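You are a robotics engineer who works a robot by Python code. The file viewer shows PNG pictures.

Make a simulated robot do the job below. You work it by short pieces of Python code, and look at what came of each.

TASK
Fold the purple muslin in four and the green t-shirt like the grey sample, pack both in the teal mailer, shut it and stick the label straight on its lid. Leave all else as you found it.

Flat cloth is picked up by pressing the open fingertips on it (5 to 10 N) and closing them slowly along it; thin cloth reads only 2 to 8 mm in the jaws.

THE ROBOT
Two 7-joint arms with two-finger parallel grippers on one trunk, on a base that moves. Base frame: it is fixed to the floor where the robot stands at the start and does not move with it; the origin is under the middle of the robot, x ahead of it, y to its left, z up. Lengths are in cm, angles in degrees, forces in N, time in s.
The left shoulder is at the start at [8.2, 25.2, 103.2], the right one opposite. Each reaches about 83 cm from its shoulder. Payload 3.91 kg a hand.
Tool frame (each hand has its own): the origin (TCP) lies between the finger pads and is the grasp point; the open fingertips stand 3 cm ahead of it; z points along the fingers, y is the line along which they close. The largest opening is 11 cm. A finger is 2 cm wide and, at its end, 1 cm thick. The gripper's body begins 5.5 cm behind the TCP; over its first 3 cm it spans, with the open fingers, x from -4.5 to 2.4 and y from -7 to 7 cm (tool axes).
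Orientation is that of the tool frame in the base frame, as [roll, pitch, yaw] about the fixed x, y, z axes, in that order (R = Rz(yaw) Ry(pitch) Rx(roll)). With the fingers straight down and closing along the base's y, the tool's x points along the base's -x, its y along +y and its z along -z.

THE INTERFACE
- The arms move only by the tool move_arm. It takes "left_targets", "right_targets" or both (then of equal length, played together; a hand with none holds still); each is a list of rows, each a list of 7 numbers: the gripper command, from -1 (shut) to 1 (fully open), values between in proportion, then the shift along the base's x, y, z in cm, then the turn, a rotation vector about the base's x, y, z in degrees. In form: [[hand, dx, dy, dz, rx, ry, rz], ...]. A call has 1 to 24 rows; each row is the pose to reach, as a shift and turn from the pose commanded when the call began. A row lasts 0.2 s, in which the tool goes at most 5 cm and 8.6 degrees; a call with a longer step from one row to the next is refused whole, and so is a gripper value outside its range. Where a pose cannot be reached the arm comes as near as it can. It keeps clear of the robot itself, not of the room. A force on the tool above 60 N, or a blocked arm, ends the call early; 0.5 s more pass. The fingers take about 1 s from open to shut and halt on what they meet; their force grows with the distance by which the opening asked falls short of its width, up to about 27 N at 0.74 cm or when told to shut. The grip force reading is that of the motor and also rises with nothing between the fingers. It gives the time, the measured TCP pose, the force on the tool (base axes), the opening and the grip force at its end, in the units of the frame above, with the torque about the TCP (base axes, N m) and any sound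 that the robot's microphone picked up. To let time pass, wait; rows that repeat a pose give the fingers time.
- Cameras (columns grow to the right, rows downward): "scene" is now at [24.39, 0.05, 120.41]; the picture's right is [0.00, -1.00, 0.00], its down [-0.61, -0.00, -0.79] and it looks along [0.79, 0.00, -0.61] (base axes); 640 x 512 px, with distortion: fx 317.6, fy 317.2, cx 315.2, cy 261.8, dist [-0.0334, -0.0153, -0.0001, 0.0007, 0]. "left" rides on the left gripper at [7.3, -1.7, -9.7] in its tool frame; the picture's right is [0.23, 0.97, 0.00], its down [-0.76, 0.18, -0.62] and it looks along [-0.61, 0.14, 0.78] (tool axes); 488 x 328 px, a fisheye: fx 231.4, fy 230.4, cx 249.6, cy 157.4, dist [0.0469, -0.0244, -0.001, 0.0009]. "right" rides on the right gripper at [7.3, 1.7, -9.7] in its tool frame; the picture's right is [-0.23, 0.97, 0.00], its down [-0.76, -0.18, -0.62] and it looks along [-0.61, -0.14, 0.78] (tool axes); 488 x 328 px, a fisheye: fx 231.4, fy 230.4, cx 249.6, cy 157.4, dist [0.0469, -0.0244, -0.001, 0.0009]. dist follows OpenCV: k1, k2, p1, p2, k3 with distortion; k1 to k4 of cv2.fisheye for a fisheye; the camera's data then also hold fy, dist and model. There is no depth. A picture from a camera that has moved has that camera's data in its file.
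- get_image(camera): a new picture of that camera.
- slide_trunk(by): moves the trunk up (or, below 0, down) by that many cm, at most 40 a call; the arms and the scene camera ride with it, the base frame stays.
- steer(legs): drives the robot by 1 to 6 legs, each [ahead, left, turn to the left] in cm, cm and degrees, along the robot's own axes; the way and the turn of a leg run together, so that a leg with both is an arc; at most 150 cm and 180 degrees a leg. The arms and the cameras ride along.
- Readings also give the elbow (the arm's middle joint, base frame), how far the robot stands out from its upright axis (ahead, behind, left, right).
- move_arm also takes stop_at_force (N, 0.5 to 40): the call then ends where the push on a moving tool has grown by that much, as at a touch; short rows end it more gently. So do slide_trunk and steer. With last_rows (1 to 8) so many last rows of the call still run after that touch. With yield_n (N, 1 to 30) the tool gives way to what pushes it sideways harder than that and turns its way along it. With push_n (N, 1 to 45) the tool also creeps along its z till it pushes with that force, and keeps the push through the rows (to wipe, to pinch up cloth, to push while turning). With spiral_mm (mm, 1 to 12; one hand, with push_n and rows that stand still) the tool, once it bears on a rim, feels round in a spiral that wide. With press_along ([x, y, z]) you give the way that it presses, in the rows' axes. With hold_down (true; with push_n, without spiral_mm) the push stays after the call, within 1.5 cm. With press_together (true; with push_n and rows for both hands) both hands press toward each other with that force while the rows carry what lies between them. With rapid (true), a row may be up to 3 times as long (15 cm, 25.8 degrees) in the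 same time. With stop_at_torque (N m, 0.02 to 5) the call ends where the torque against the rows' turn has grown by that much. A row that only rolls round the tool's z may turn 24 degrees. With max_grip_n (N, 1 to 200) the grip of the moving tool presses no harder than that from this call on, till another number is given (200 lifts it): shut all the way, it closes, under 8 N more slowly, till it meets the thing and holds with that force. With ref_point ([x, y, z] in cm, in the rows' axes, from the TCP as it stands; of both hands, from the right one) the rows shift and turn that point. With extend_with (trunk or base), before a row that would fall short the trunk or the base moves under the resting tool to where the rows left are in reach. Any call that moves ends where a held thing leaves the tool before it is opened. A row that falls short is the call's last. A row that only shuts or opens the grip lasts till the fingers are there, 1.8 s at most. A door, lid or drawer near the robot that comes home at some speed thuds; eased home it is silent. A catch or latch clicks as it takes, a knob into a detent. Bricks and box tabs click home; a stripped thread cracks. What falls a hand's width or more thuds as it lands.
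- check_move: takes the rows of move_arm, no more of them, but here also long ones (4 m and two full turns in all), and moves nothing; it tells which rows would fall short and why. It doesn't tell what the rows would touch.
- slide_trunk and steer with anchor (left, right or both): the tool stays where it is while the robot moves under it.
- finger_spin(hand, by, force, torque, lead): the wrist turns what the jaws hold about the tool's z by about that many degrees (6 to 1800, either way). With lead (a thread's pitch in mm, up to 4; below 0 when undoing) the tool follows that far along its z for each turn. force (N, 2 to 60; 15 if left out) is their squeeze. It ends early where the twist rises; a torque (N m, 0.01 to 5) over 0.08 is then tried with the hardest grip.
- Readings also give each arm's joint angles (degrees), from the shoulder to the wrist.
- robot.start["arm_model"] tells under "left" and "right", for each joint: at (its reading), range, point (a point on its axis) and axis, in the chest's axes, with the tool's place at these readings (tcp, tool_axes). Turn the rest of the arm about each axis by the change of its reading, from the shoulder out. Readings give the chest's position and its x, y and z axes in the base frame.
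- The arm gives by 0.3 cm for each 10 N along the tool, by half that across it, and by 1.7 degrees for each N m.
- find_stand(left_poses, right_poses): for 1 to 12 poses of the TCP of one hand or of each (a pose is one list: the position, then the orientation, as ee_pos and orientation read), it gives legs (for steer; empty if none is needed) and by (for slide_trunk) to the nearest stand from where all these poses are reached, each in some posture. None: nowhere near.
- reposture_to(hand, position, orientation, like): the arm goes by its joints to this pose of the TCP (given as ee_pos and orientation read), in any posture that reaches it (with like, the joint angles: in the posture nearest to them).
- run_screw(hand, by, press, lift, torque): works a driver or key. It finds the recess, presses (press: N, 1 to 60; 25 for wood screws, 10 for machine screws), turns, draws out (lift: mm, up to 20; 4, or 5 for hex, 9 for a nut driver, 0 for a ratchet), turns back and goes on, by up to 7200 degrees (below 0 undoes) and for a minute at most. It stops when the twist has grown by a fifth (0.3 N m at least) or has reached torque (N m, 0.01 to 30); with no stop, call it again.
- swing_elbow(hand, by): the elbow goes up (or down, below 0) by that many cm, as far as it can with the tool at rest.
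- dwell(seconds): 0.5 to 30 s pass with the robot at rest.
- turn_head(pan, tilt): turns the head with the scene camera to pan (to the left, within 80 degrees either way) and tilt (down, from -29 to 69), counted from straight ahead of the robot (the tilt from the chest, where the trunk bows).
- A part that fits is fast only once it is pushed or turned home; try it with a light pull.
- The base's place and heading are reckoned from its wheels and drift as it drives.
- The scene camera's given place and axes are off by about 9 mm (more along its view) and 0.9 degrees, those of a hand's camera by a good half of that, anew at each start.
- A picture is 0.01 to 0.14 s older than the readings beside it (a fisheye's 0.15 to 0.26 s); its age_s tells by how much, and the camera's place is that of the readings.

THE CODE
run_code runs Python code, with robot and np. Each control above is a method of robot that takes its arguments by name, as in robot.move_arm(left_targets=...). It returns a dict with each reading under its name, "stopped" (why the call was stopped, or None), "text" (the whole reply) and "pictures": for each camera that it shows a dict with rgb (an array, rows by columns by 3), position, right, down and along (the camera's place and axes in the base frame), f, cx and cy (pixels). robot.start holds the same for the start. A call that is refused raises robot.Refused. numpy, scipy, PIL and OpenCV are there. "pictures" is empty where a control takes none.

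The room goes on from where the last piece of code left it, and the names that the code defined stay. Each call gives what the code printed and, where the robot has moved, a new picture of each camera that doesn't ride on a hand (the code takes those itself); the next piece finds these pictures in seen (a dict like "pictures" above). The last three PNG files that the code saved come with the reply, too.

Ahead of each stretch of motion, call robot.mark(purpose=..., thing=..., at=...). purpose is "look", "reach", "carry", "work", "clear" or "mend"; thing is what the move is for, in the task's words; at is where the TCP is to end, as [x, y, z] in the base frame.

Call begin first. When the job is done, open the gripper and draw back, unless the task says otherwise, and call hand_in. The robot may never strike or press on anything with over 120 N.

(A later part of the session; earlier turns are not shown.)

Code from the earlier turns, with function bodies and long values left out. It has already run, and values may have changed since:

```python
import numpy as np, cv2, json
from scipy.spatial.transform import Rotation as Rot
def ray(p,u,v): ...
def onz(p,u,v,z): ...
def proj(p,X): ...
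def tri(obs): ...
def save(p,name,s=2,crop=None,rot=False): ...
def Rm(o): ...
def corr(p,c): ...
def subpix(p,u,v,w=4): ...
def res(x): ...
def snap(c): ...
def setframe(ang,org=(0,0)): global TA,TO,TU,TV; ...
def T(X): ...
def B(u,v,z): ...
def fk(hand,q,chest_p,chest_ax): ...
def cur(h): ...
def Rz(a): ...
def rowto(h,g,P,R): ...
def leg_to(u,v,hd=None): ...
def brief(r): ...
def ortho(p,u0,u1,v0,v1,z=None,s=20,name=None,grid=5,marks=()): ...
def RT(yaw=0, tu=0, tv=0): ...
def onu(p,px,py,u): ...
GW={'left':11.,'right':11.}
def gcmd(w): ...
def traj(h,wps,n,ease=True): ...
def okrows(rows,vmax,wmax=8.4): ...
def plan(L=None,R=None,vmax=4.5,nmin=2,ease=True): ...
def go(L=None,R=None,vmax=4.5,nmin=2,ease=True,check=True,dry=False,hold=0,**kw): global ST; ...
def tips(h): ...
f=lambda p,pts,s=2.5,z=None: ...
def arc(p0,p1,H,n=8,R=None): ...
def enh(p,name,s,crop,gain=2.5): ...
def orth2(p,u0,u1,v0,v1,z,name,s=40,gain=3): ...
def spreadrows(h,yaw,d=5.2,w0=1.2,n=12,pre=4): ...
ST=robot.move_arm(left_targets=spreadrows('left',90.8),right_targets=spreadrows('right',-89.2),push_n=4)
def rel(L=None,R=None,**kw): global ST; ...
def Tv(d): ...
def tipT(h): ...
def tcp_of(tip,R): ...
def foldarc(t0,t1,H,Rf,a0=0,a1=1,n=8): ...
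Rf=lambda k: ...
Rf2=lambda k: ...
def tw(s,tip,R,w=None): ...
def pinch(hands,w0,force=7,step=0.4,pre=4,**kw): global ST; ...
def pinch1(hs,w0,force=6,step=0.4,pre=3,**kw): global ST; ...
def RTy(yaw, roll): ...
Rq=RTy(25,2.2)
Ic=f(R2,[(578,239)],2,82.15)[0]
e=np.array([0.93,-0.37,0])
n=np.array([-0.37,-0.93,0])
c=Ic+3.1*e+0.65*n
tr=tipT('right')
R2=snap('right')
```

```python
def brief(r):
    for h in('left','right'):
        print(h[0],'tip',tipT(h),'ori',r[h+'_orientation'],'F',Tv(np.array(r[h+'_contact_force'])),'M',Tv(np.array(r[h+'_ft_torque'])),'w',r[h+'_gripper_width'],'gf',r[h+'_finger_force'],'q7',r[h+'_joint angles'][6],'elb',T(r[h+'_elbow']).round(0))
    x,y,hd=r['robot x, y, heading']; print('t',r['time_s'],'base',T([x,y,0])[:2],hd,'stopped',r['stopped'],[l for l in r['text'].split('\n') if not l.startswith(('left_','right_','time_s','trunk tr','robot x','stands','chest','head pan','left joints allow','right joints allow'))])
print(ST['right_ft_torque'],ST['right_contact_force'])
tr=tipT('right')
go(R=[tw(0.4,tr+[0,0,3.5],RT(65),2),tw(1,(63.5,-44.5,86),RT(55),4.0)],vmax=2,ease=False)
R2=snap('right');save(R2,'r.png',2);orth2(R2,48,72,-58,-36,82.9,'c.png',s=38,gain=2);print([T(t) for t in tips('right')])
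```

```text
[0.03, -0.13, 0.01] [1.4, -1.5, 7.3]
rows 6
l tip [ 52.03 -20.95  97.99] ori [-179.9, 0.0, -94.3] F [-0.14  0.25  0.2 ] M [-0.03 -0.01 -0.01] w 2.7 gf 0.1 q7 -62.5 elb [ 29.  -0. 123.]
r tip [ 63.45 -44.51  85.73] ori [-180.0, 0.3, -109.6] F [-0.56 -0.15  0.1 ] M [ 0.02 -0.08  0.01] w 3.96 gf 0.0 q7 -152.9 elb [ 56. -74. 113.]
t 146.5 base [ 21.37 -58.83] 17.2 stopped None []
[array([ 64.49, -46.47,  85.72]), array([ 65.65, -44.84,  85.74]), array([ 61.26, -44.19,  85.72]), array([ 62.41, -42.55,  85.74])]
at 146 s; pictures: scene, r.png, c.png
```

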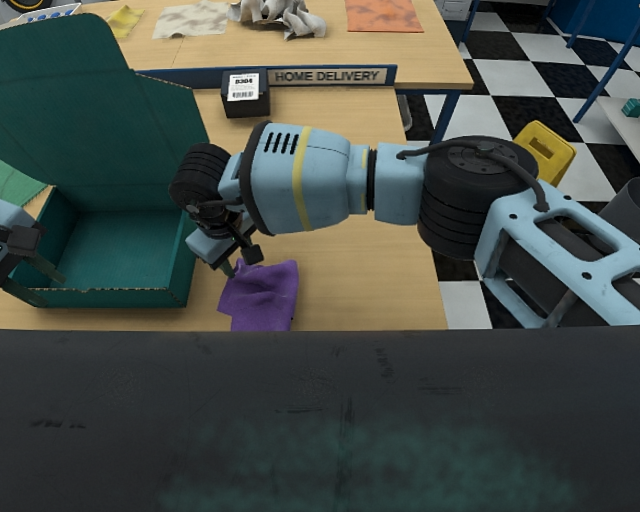

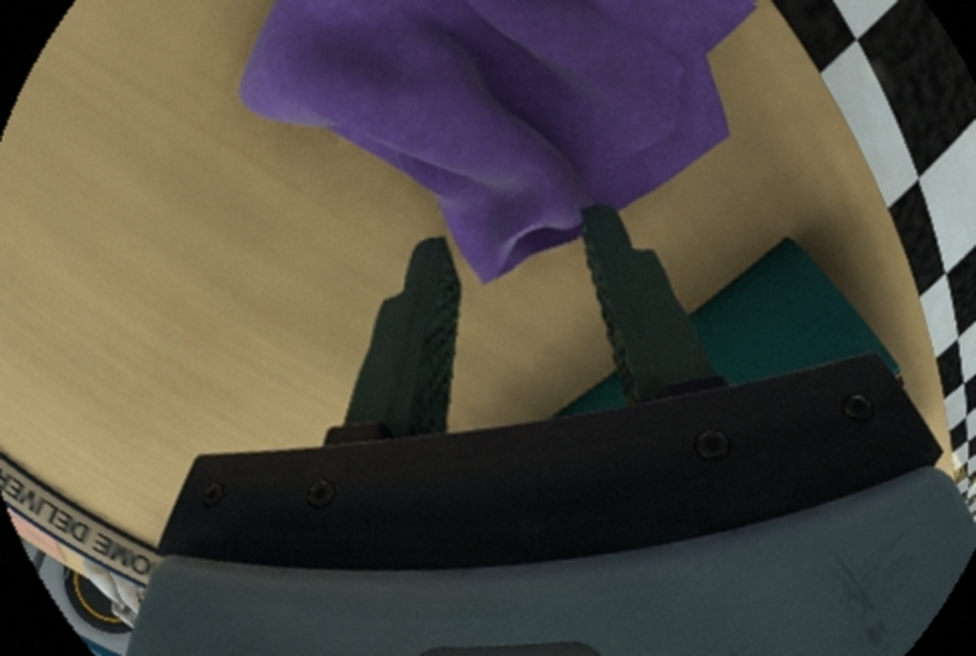

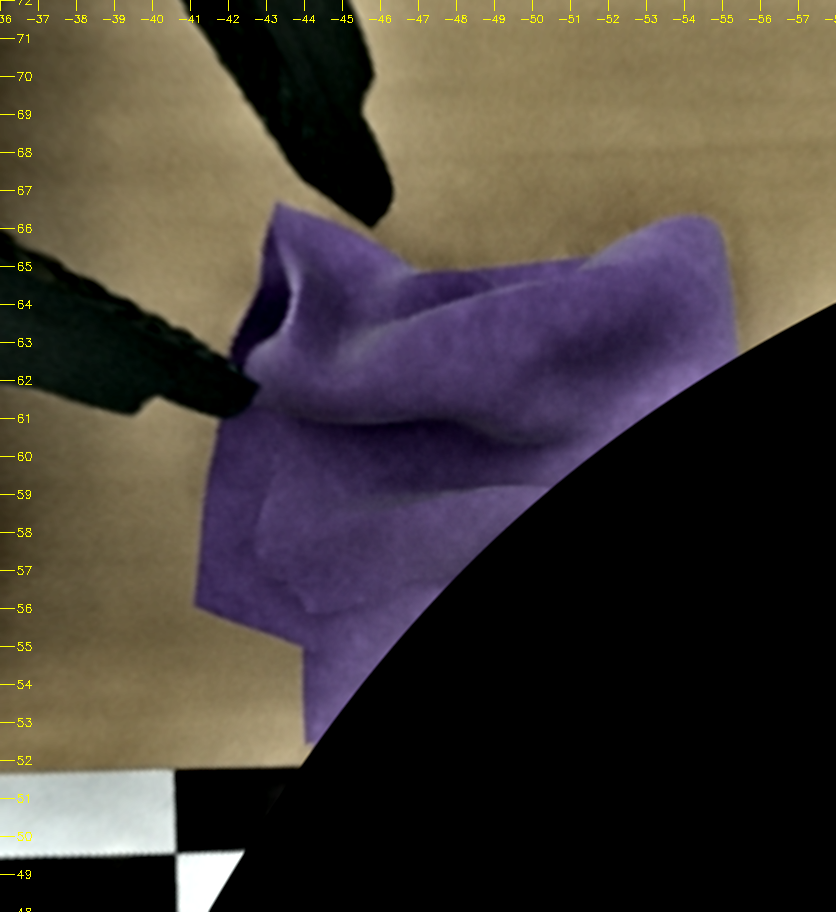

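```python
def shut(hs,w0,step=0.5):
    global ST
    ws=list(np.arange(w0-step,0.35,-step))+[0]
    ST=robot.move_arm(**{h+'_targets':[[gcmd(w),0,0,0,0,0,0] for w in ws] for h in hs})
    for h in hs: GW[h]=0
    brief(ST)
go(R=[tw(0.4,(62.3,-44.3,85),RT(62),3.8),tw(1,(62.0,-44.2,82.8),RT(64),3.8)],vmax=1.5)
shut(['right'],3.8)
if ST['right_gripper_width']>0.1:
    go(R=[tw(1,(64,-46,87),RT(50))],vmax=2)
R2=snap('right');save(R2,'r.png',2);S7=snap('scene');save(S7,'s.png',6,crop=(180,210,360,340))
```

```text
rows 3
l tip [ 52.04 -20.96  98.  ] ori [-179.9, 0.0, -94.3] F [-0.14  0.25  0.3 ] M [-0.04 -0.02 -0.01] w 2.7 gf 0.1 q7 -62.5 elb [ 29.  -0. 123.]
r tip [ 61.89 -44.22  82.81] ori [179.8, -0.3, -100.4] F [-0.86 -0.49  0.3 ] M [ 0.06 -0.12  0.01] w 3.96 gf 0.0 q7 -160.8 elb [ 56. -74. 112.]
t 147.4 base [ 21.38 -58.83] 17.2 stopped None []
l tip [ 52.04 -20.96  97.98] ori [-179.9, 0.0, -94.3] F [-0.17  0.15  0.3 ] M [-0.03 -0.03  0.  ] w 2.7 gf 0.0 q7 -62.5 elb [ 29.  -0. 123.]
r tip [ 61.91 -44.23  82.76] ori [179.9, -0.3, -100.4] F [-0.23 -0.45  0.3 ] M [ 0.06 -0.03  0.02] w 0.26 gf 19.3 q7 -160.8 elb [ 56. -74. 112.]
t 150.4 base [ 21.37 -58.83] 17.2 stopped None []
rows 4
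l tip [ 52.04 -20.95  97.97] ori [-179.9, 0.0, -94.3] F [-0.04  0.22  0.2 ] M [-0.02 -0.    0.  ] w 2.7 gf 0.1 q7 -62.5 elb [ 29.  -0. 123.]
r tip [ 64.07 -45.95  87.05] ori [-180.0, 0.0, -114.2] F [-0.75 -0.83  0.1 ] M [ 0.11 -0.1   0.02] w 0.26 gf 19.4 q7 -148.4 elb [ 57. -76. 114.]
t 151.7 base [ 21.37 -58.83] 17.2 stopped None []
at 152 s; pictures: scene, r.png, s.png
```

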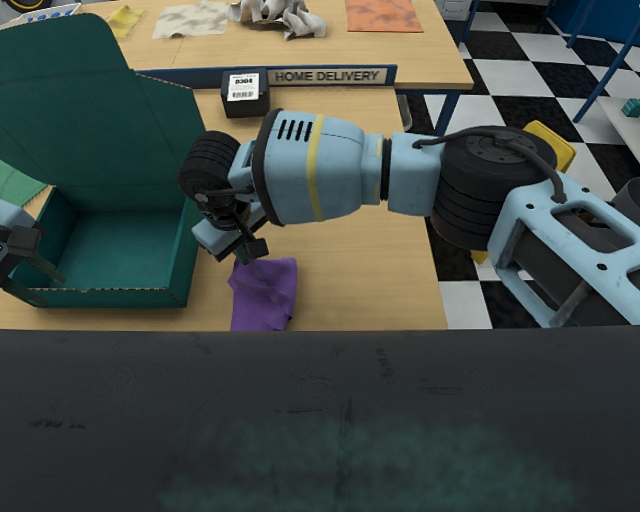

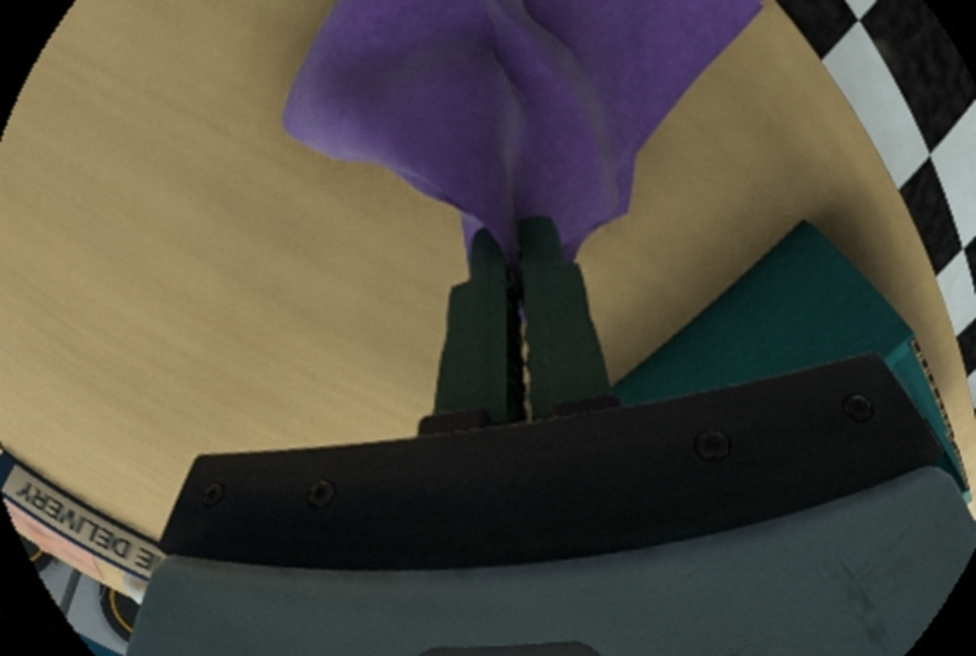

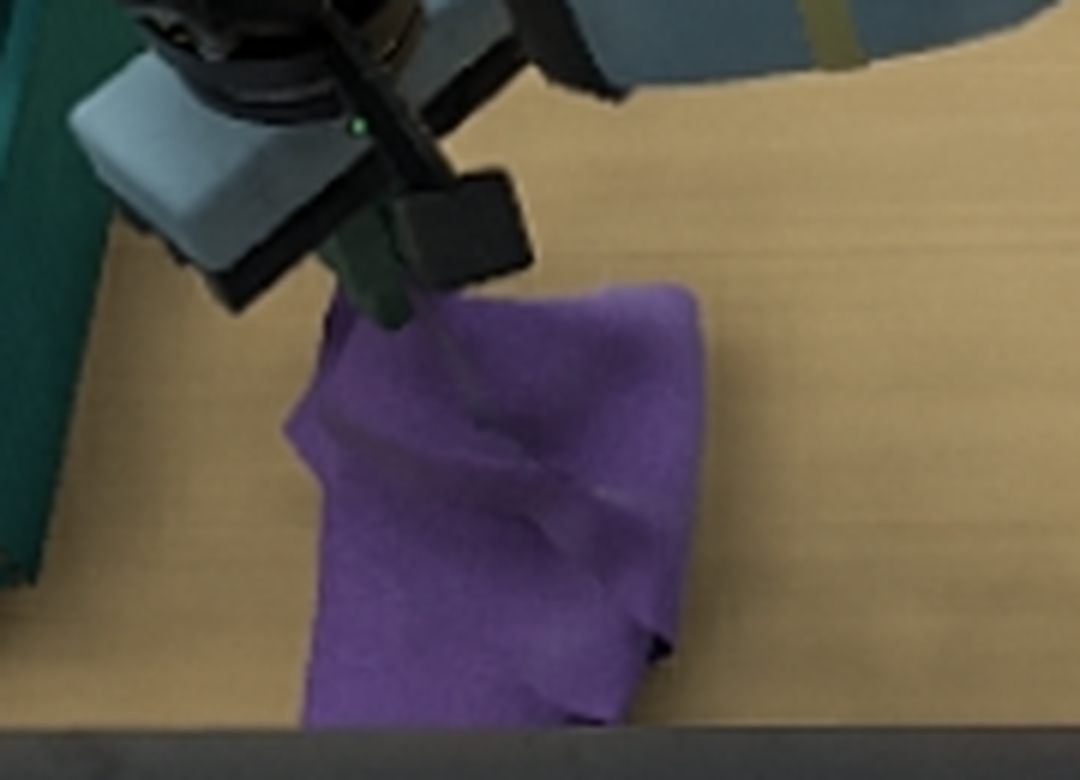

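```python
robot.mark(purpose='mend',thing='purple muslin',at=list(B(71,-72,87)))
go(R=[tw(0.35,(67,-53,95),RT(15)),tw(0.7,(70,-65,91),RT(-25)),tw(1,(71,-72.5,84.2),RT(-55))],vmax=3)
R2=snap('right');save(R2,'r.png',2);S7=snap('scene');ortho(S7,48,82,-80,-36,z=82.2,s=25,name='o.png');
```

```text
rows 21
l tip [ 52.04 -20.96  97.99] ori [-179.9, 0.0, -94.3] F [-0.17  0.15  0.  ] M [-0.01 -0.03  0.  ] w 2.7 gf 0.1 q7 -62.5 elb [ 29.  -0. 123.]
r tip [ 70.97 -72.53  84.16] ori [179.8, 0.0, 140.4] F [-0.71 -0.32  0.  ] M [ 0.05 -0.09  0.02] w 0.26 gf 19.5 q7 -62.9 elb [ 54. -98. 112.]
t 156.4 base [ 21.38 -58.84] 17.2 stopped None []
at 157 s; pictures: scene, r.png, o.png
```

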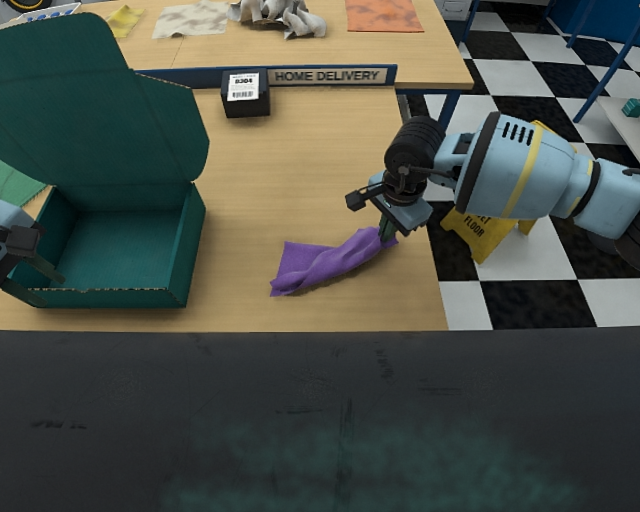

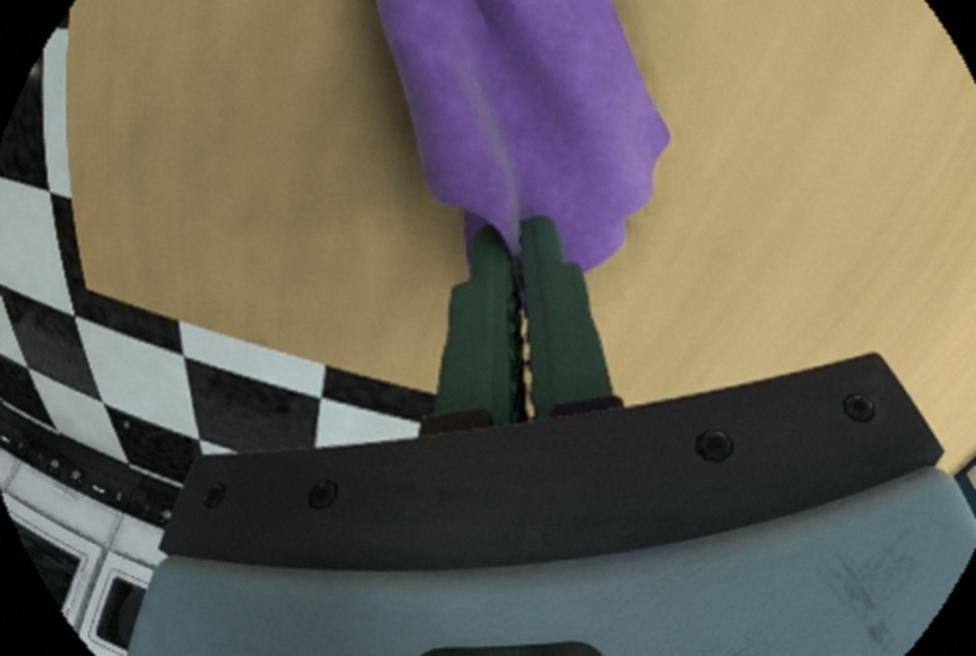

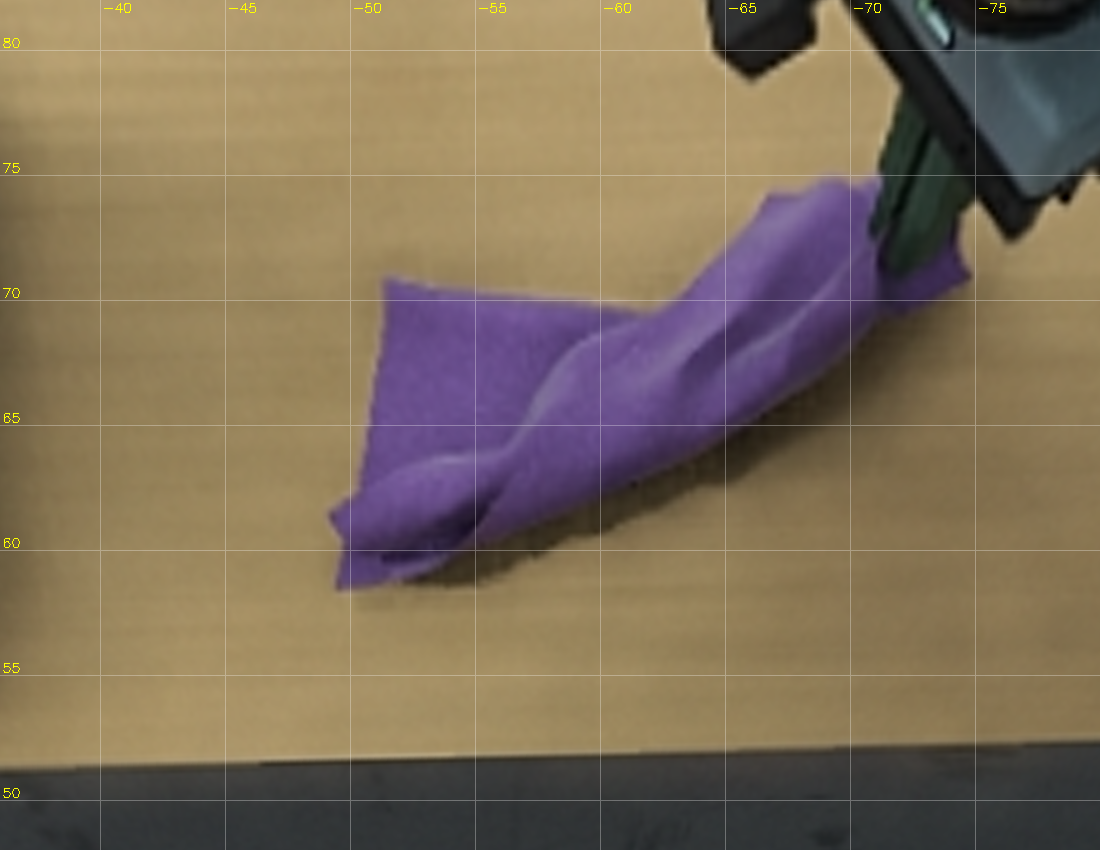

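```python
robot.mark(purpose='mend',thing='purple muslin',at=list(B(61,-49.5,90)))
go(L=[tw(0.55,(57,-42,96),RT(30)),tw(1,(61,-49.5,87),RT(0),3.5)])
L2=snap('left');save(L2,'l.png',2);orth2(L2,54,76,-66,-44,82.7,'c.png',s=38,gain=2);S7=snap('scene')
```

```text
rows 13
l tip [ 60.98 -49.45  86.97] ori [179.8, -0.1, -164.3] F [-0.07  0.12  0.5 ] M [-0.02 -0.02  0.  ] w 3.59 gf 0.1 q7 -94.8 elb [ 56. -22. 122.]
r tip [ 70.96 -72.54  84.16] ori [179.8, 0.0, 140.5] F [-0.59 -0.25  0.2 ] M [ 0.04 -0.07  0.02] w 0.26 gf 19.4 q7 -63.1 elb [ 54. -98. 112.]
t 159.8 base [ 21.37 -58.83] 17.2 stopped None []
at 160 s; pictures: scene, l.png, c.png
```

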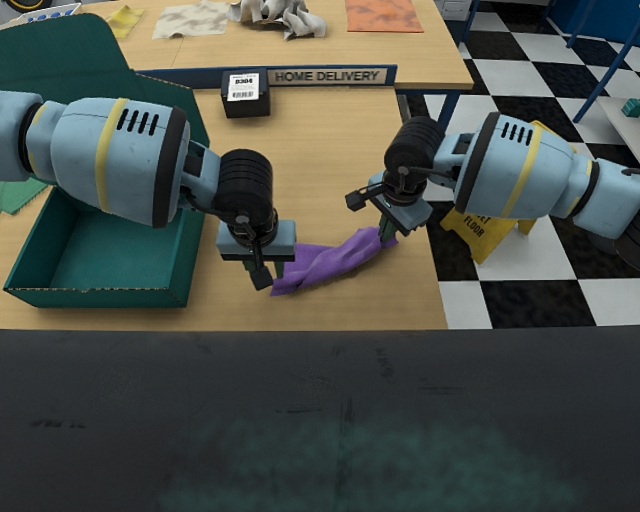

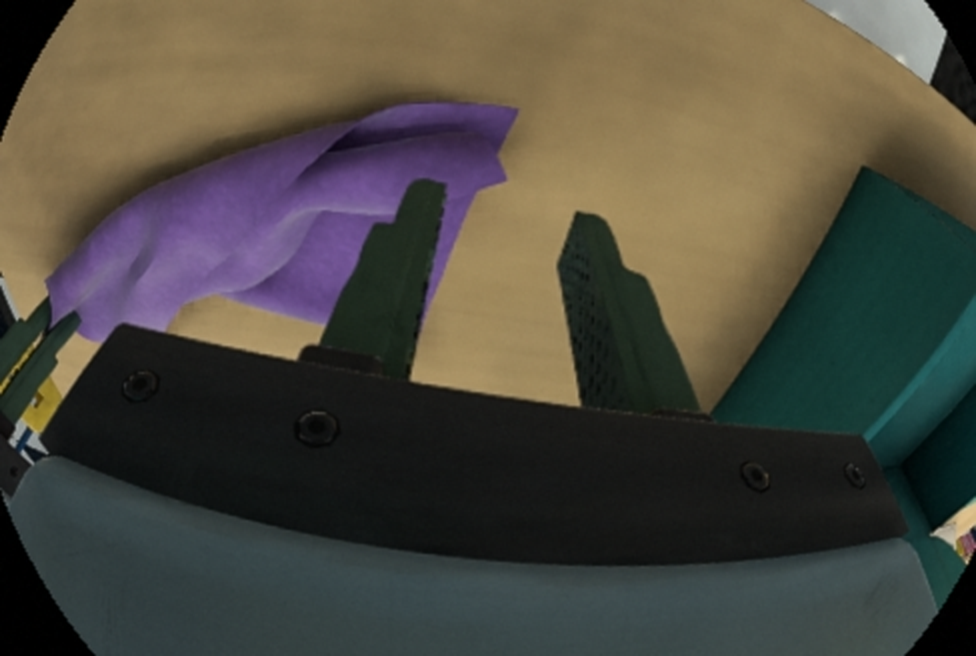

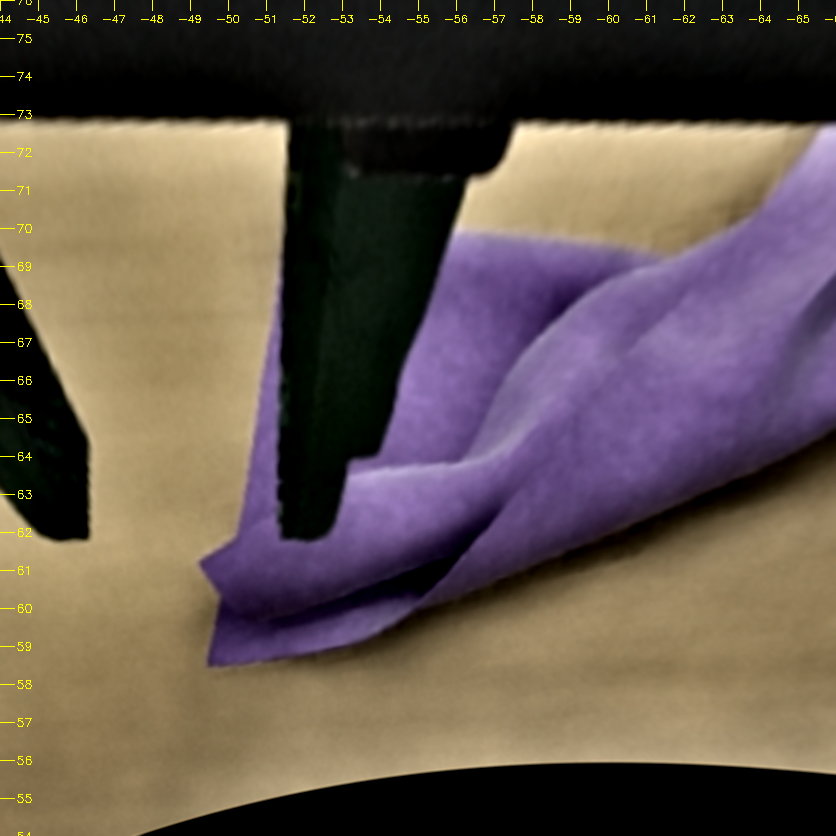

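```python
go(L=[tw(0.75,(61.2,-50.6,85.5),RT(105),4.0),tw(1,(61.25,-50.7,82.85),RT(105),4.0)],vmax=2)
shut(['left'],4.0)
if ST['left_gripper_width']>0.1:
    go(L=[tw(1,(64,-50,88),RT(100))],vmax=2)
L2=snap('left');save(L2,'l.png',2);S7=snap('scene');save(S7,'s.png',5,crop=(200,190,420,340))
```

```text
rows 25
l tip [ 61.29 -50.72  82.88] ori [179.8, 0.2, -59.4] F [-0.1   0.03  0.2 ] M [-0.02 -0.    0.  ] w 3.89 gf 0.0 q7 9.9 elb [ 56. -23. 118.]
r tip [ 70.96 -72.54  84.16] ori [179.8, 0.0, 140.5] F [-0.4 -0.3  0.3] M [ 0.05 -0.05  0.02] w 0.26 gf 19.2 q7 -63.0 elb [ 54. -98. 112.]
t 165.7 base [ 21.38 -58.83] 17.2 stopped None []
l tip [ 61.29 -50.74  82.89] ori [179.8, 0.1, -59.5] F [ 0.07 -0.12  0.6 ] M [ 0.01 -0.   -0.01] w 0.18 gf 26.4 q7 9.9 elb [ 56. -23. 118.]
r tip [ 70.96 -72.55  84.15] ori [179.8, 0.0, 140.5] F [-0.42 -0.4   0.3 ] M [ 0.05 -0.05  0.01] w 0.26 gf 19.6 q7 -63.0 elb [ 54. -98. 112.]
t 167.8 base [ 21.38 -58.83] 17.2 stopped None []
rows 4
l tip [ 64.01 -49.98  87.98] ori [-179.7, -0.1, -64.1] F [-0.14  0.25  0.1 ] M [-0.06 -0.02  0.  ] w 0.18 gf 27.5 q7 0.1 elb [ 56. -23. 122.]
r tip [ 70.95 -72.54  84.15] ori [179.8, 0.0, 140.5] F [-0.42 -0.4   0.5 ] M [ 0.06 -0.06  0.02] w 0.26 gf 19.9 q7 -63.0 elb [ 54. -98. 112.]
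t 169.6 base [ 21.37 -58.83] 17.2 stopped None []
at 171 s; pictures: scene, l.png, s.png
```

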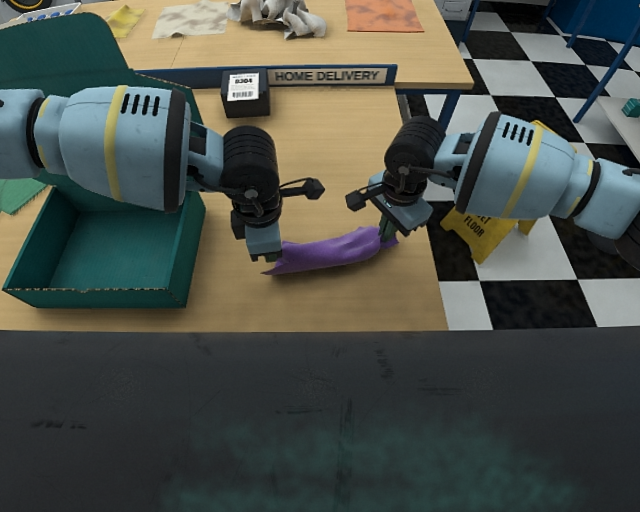

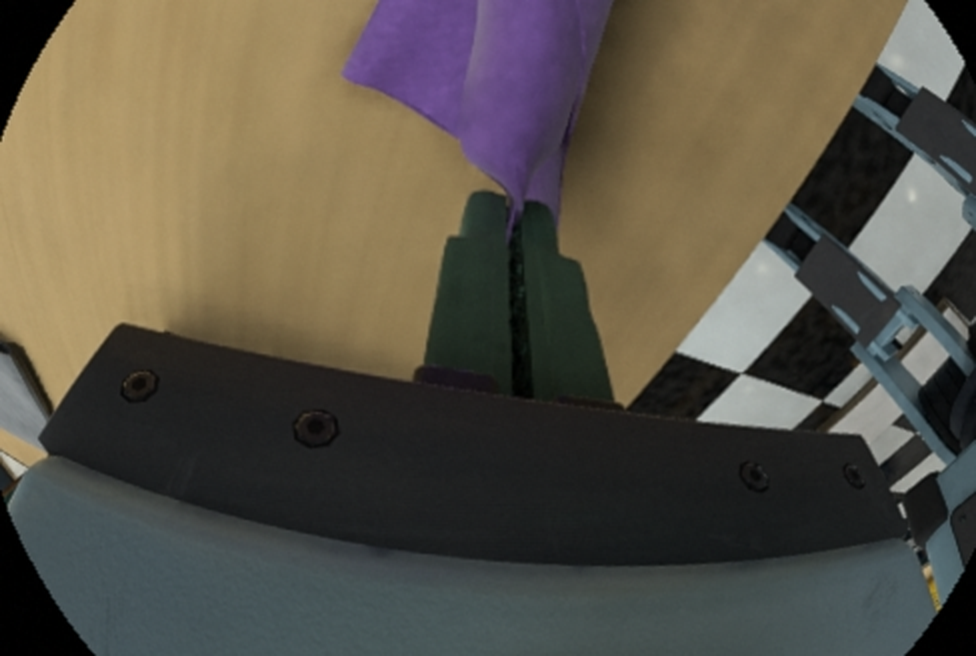

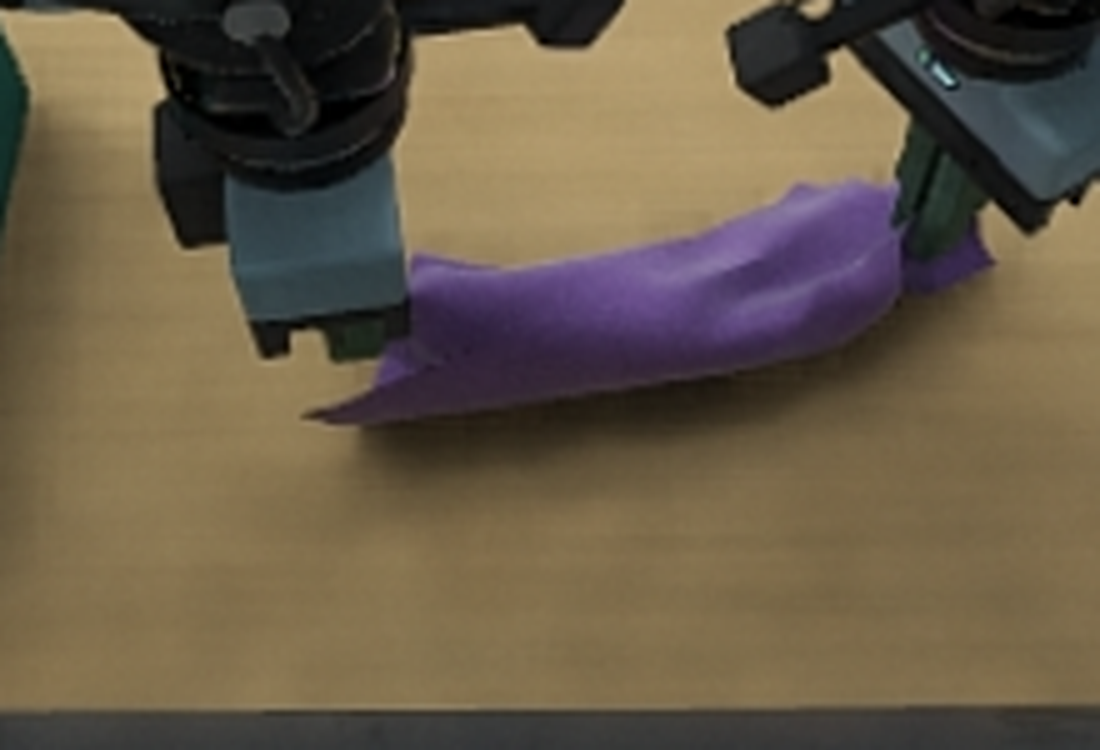

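```python
go(L=[tw(0.5,(73,-50,91),RT(95)),tw(1,(80,-50,86),RT(90))],vmax=3)
L2=snap('left');save(L2,'l.png',2);S7=snap('scene');save(S7,'s.png',5,crop=(200,160,420,340))
```

```text
rows 9
l tip [ 79.96 -50.    86.01] ori [-180.0, -0.1, -74.3] F [-0.3  -0.33  0.4 ] M [ 0.01 -0.02  0.02] w 0.18 gf 27.3 q7 -44.3 elb [ 57. -31. 117.]
r tip [ 70.97 -72.53  84.17] ori [179.8, 0.0, 140.5] F [-0.15 -0.17  0.3 ] M [ 0.05 -0.05  0.01] w 0.26 gf 19.5 q7 -62.9 elb [ 54. -98. 112.]
t 178.0 base [ 21.37 -58.83] 17.2 stopped None []
at 178 s; pictures: scene, l.png, s.png
```

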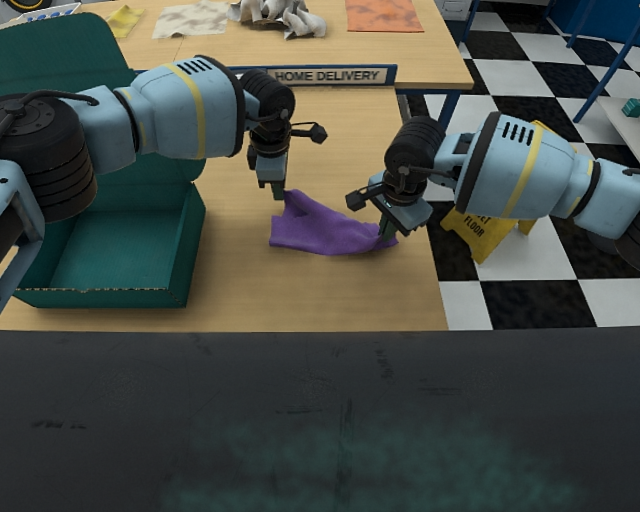

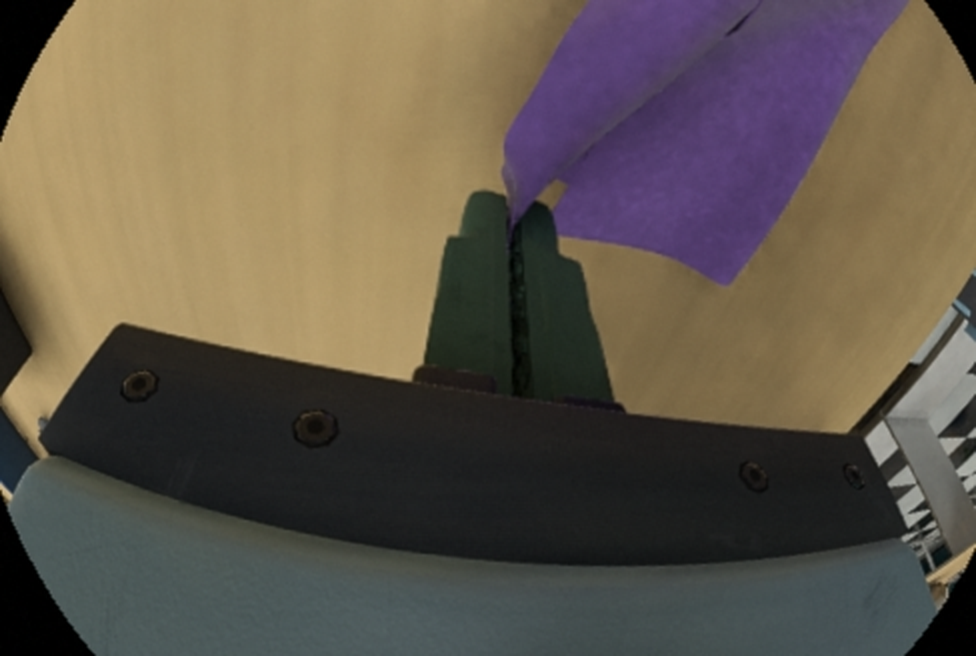

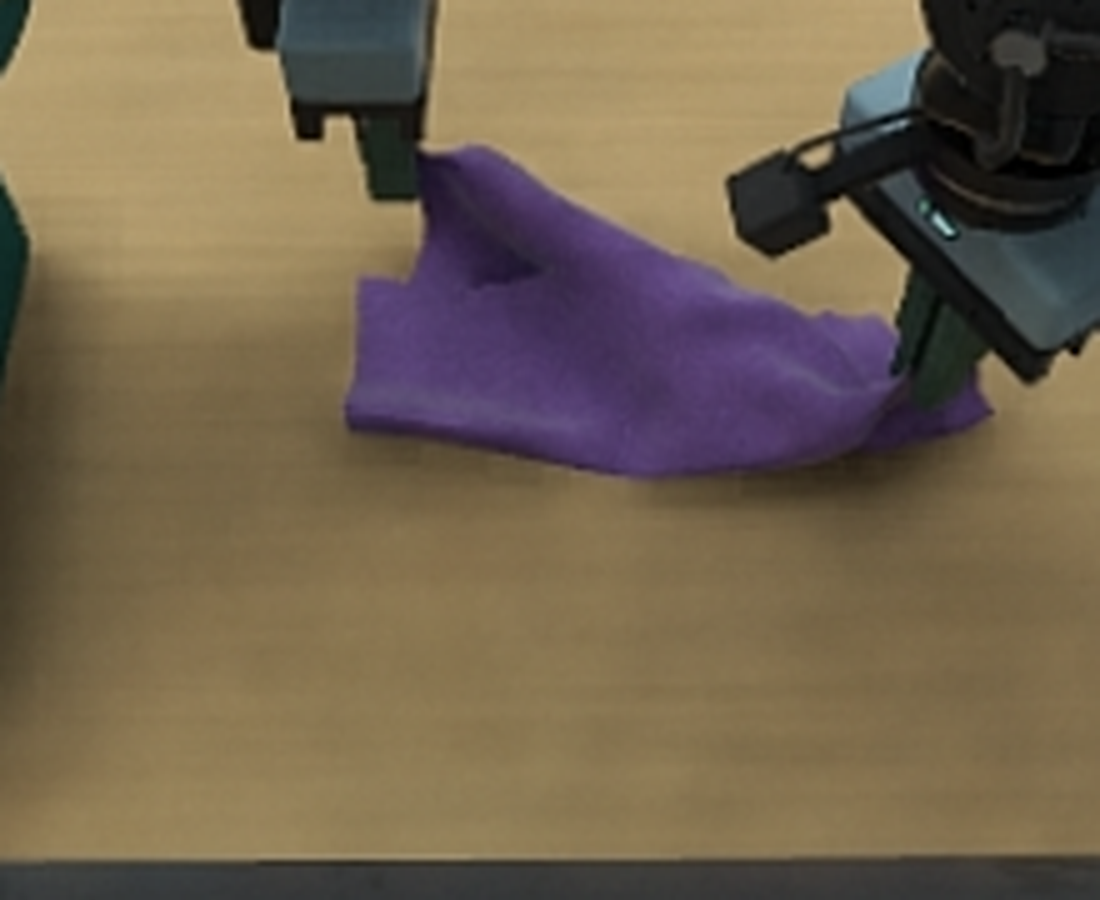

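```python
tr=tipT('right')
robot.mark(purpose='mend',thing='purple muslin',at=list(B(66,-54,124)))
go(R=[tw(0.15,tr+[0,0,0.2],RT(-55),3.5),tw(0.4,tr+[-2,-3,8],RT(-55),4),tw(1,(60,-78,97),RT(-90,30),4)],
   L=[tw(0.25,tipT('left'),RT(90)),tw(0.6,(75,-53,103),RT(90)),tw(1,(66,-54,121.5),RT(90,-20))],ease=False)
L2=snap('left');R2=snap('right');save(L2,'l.png',2);save(R2,'r.png',2);S7=snap('scene');save(S7,'s.png',3,crop=(130,0,500,340))
```

```text
rows 15
l tip [ 65.95 -54.01 121.53] ori [-179.8, -19.7, -74.6] F [ 0.19 -0.05  0.2 ] M [0.02 0.02 0.01] w 0.18 gf 26.6 q7 -21.5 elb [ 52. -20. 134.]
r tip [ 59.97 -78.02  96.98] ori [-179.7, -29.7, 105.3] F [ 0.05 -0.95  0.6 ] M [0.07 0.01 0.  ] w 3.89 gf 0.2 q7 -36.2 elb [  41. -113.  116.]
t 181.6 base [ 21.37 -58.84] 17.2 stopped None []
at 184 s; pictures: scene, l.png, r.png, s.png
```

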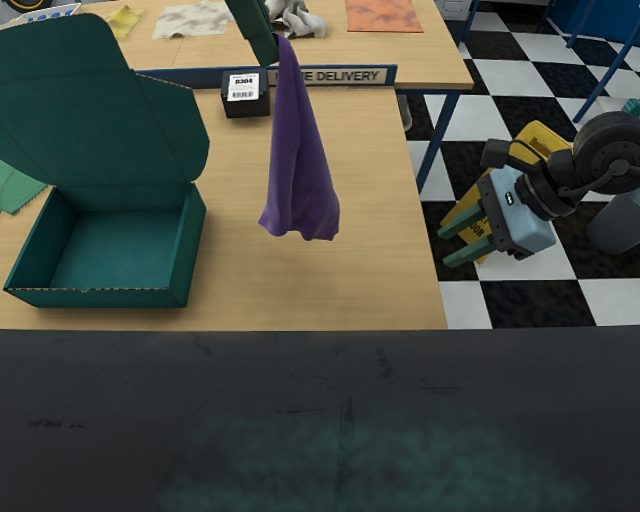

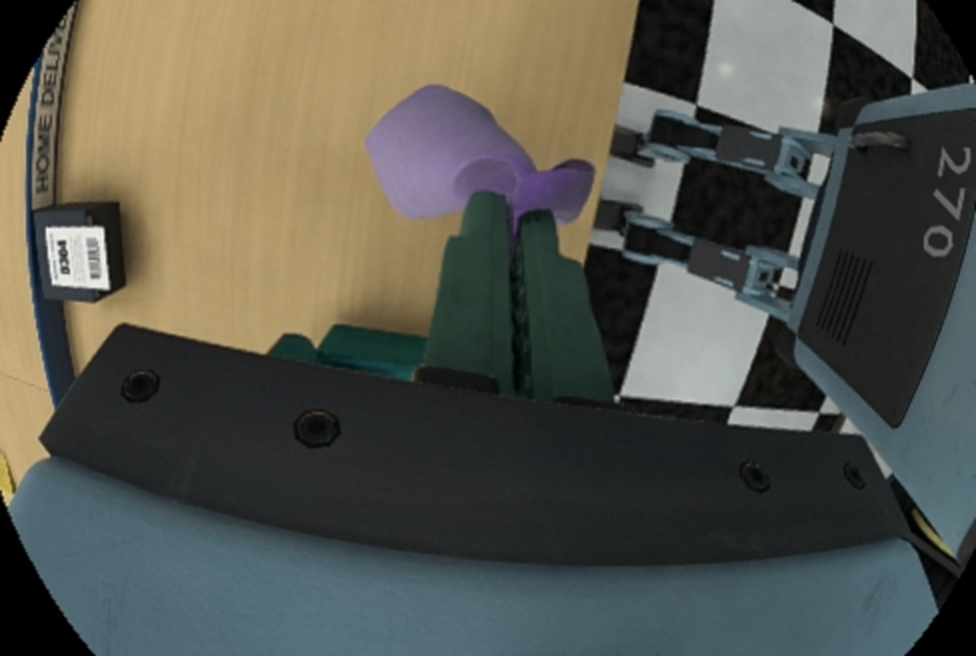

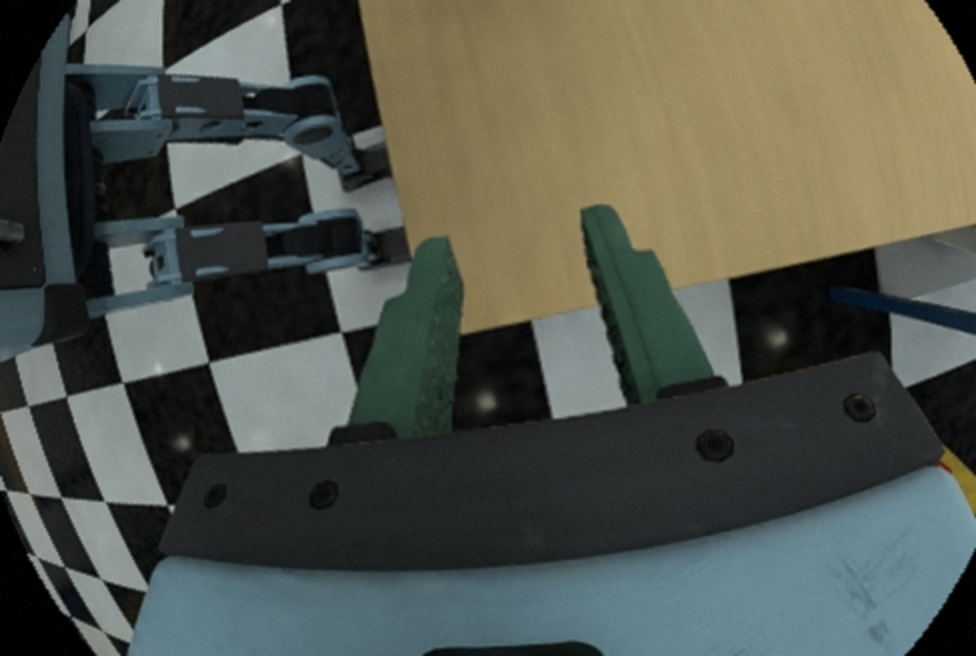

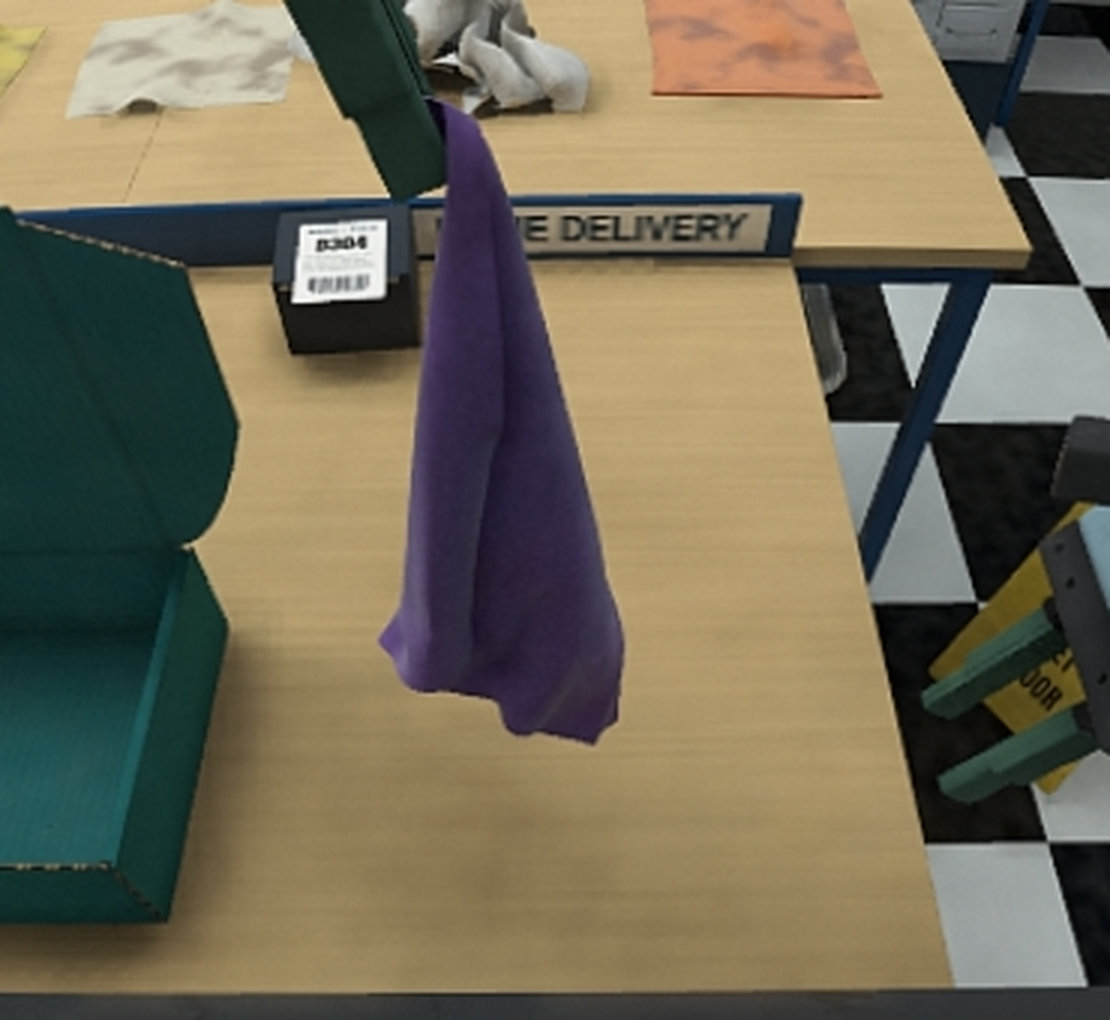

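```python
RH=RT(-90,88)
go(R=[tw(1,(65,-69,98),RH,5)])
R2=snap('right');S7=snap('scene');L2=snap('left');save(R2,'r.png',2.5,rot=True);save(S7,'s.png',6,crop=(230,120,400,280));save(L2,'l.png',5,crop=(160,20,320,140))
```

```text
rows 11
l tip [ 65.98 -54.04 121.49] ori [-179.9, -19.9, -74.6] F [-0.03 -0.1   0.4 ] M [ 0.05 -0.    0.02] w 0.18 gf 27.0 q7 -21.6 elb [ 52. -20. 134.]
r tip [ 65.08 -68.97  98.08] ori [165.3, -88.0, 120.4] F [ 0.52 -2.95  4.5 ] M [-0.58  0.01  0.07] w 5.07 gf 0.0 q7 -97.1 elb [  40. -108.  104.]
t 190.1 base [ 21.38 -58.83] 17.2 stopped None []
at 190 s; pictures: scene, r.png, s.png, l.png
```

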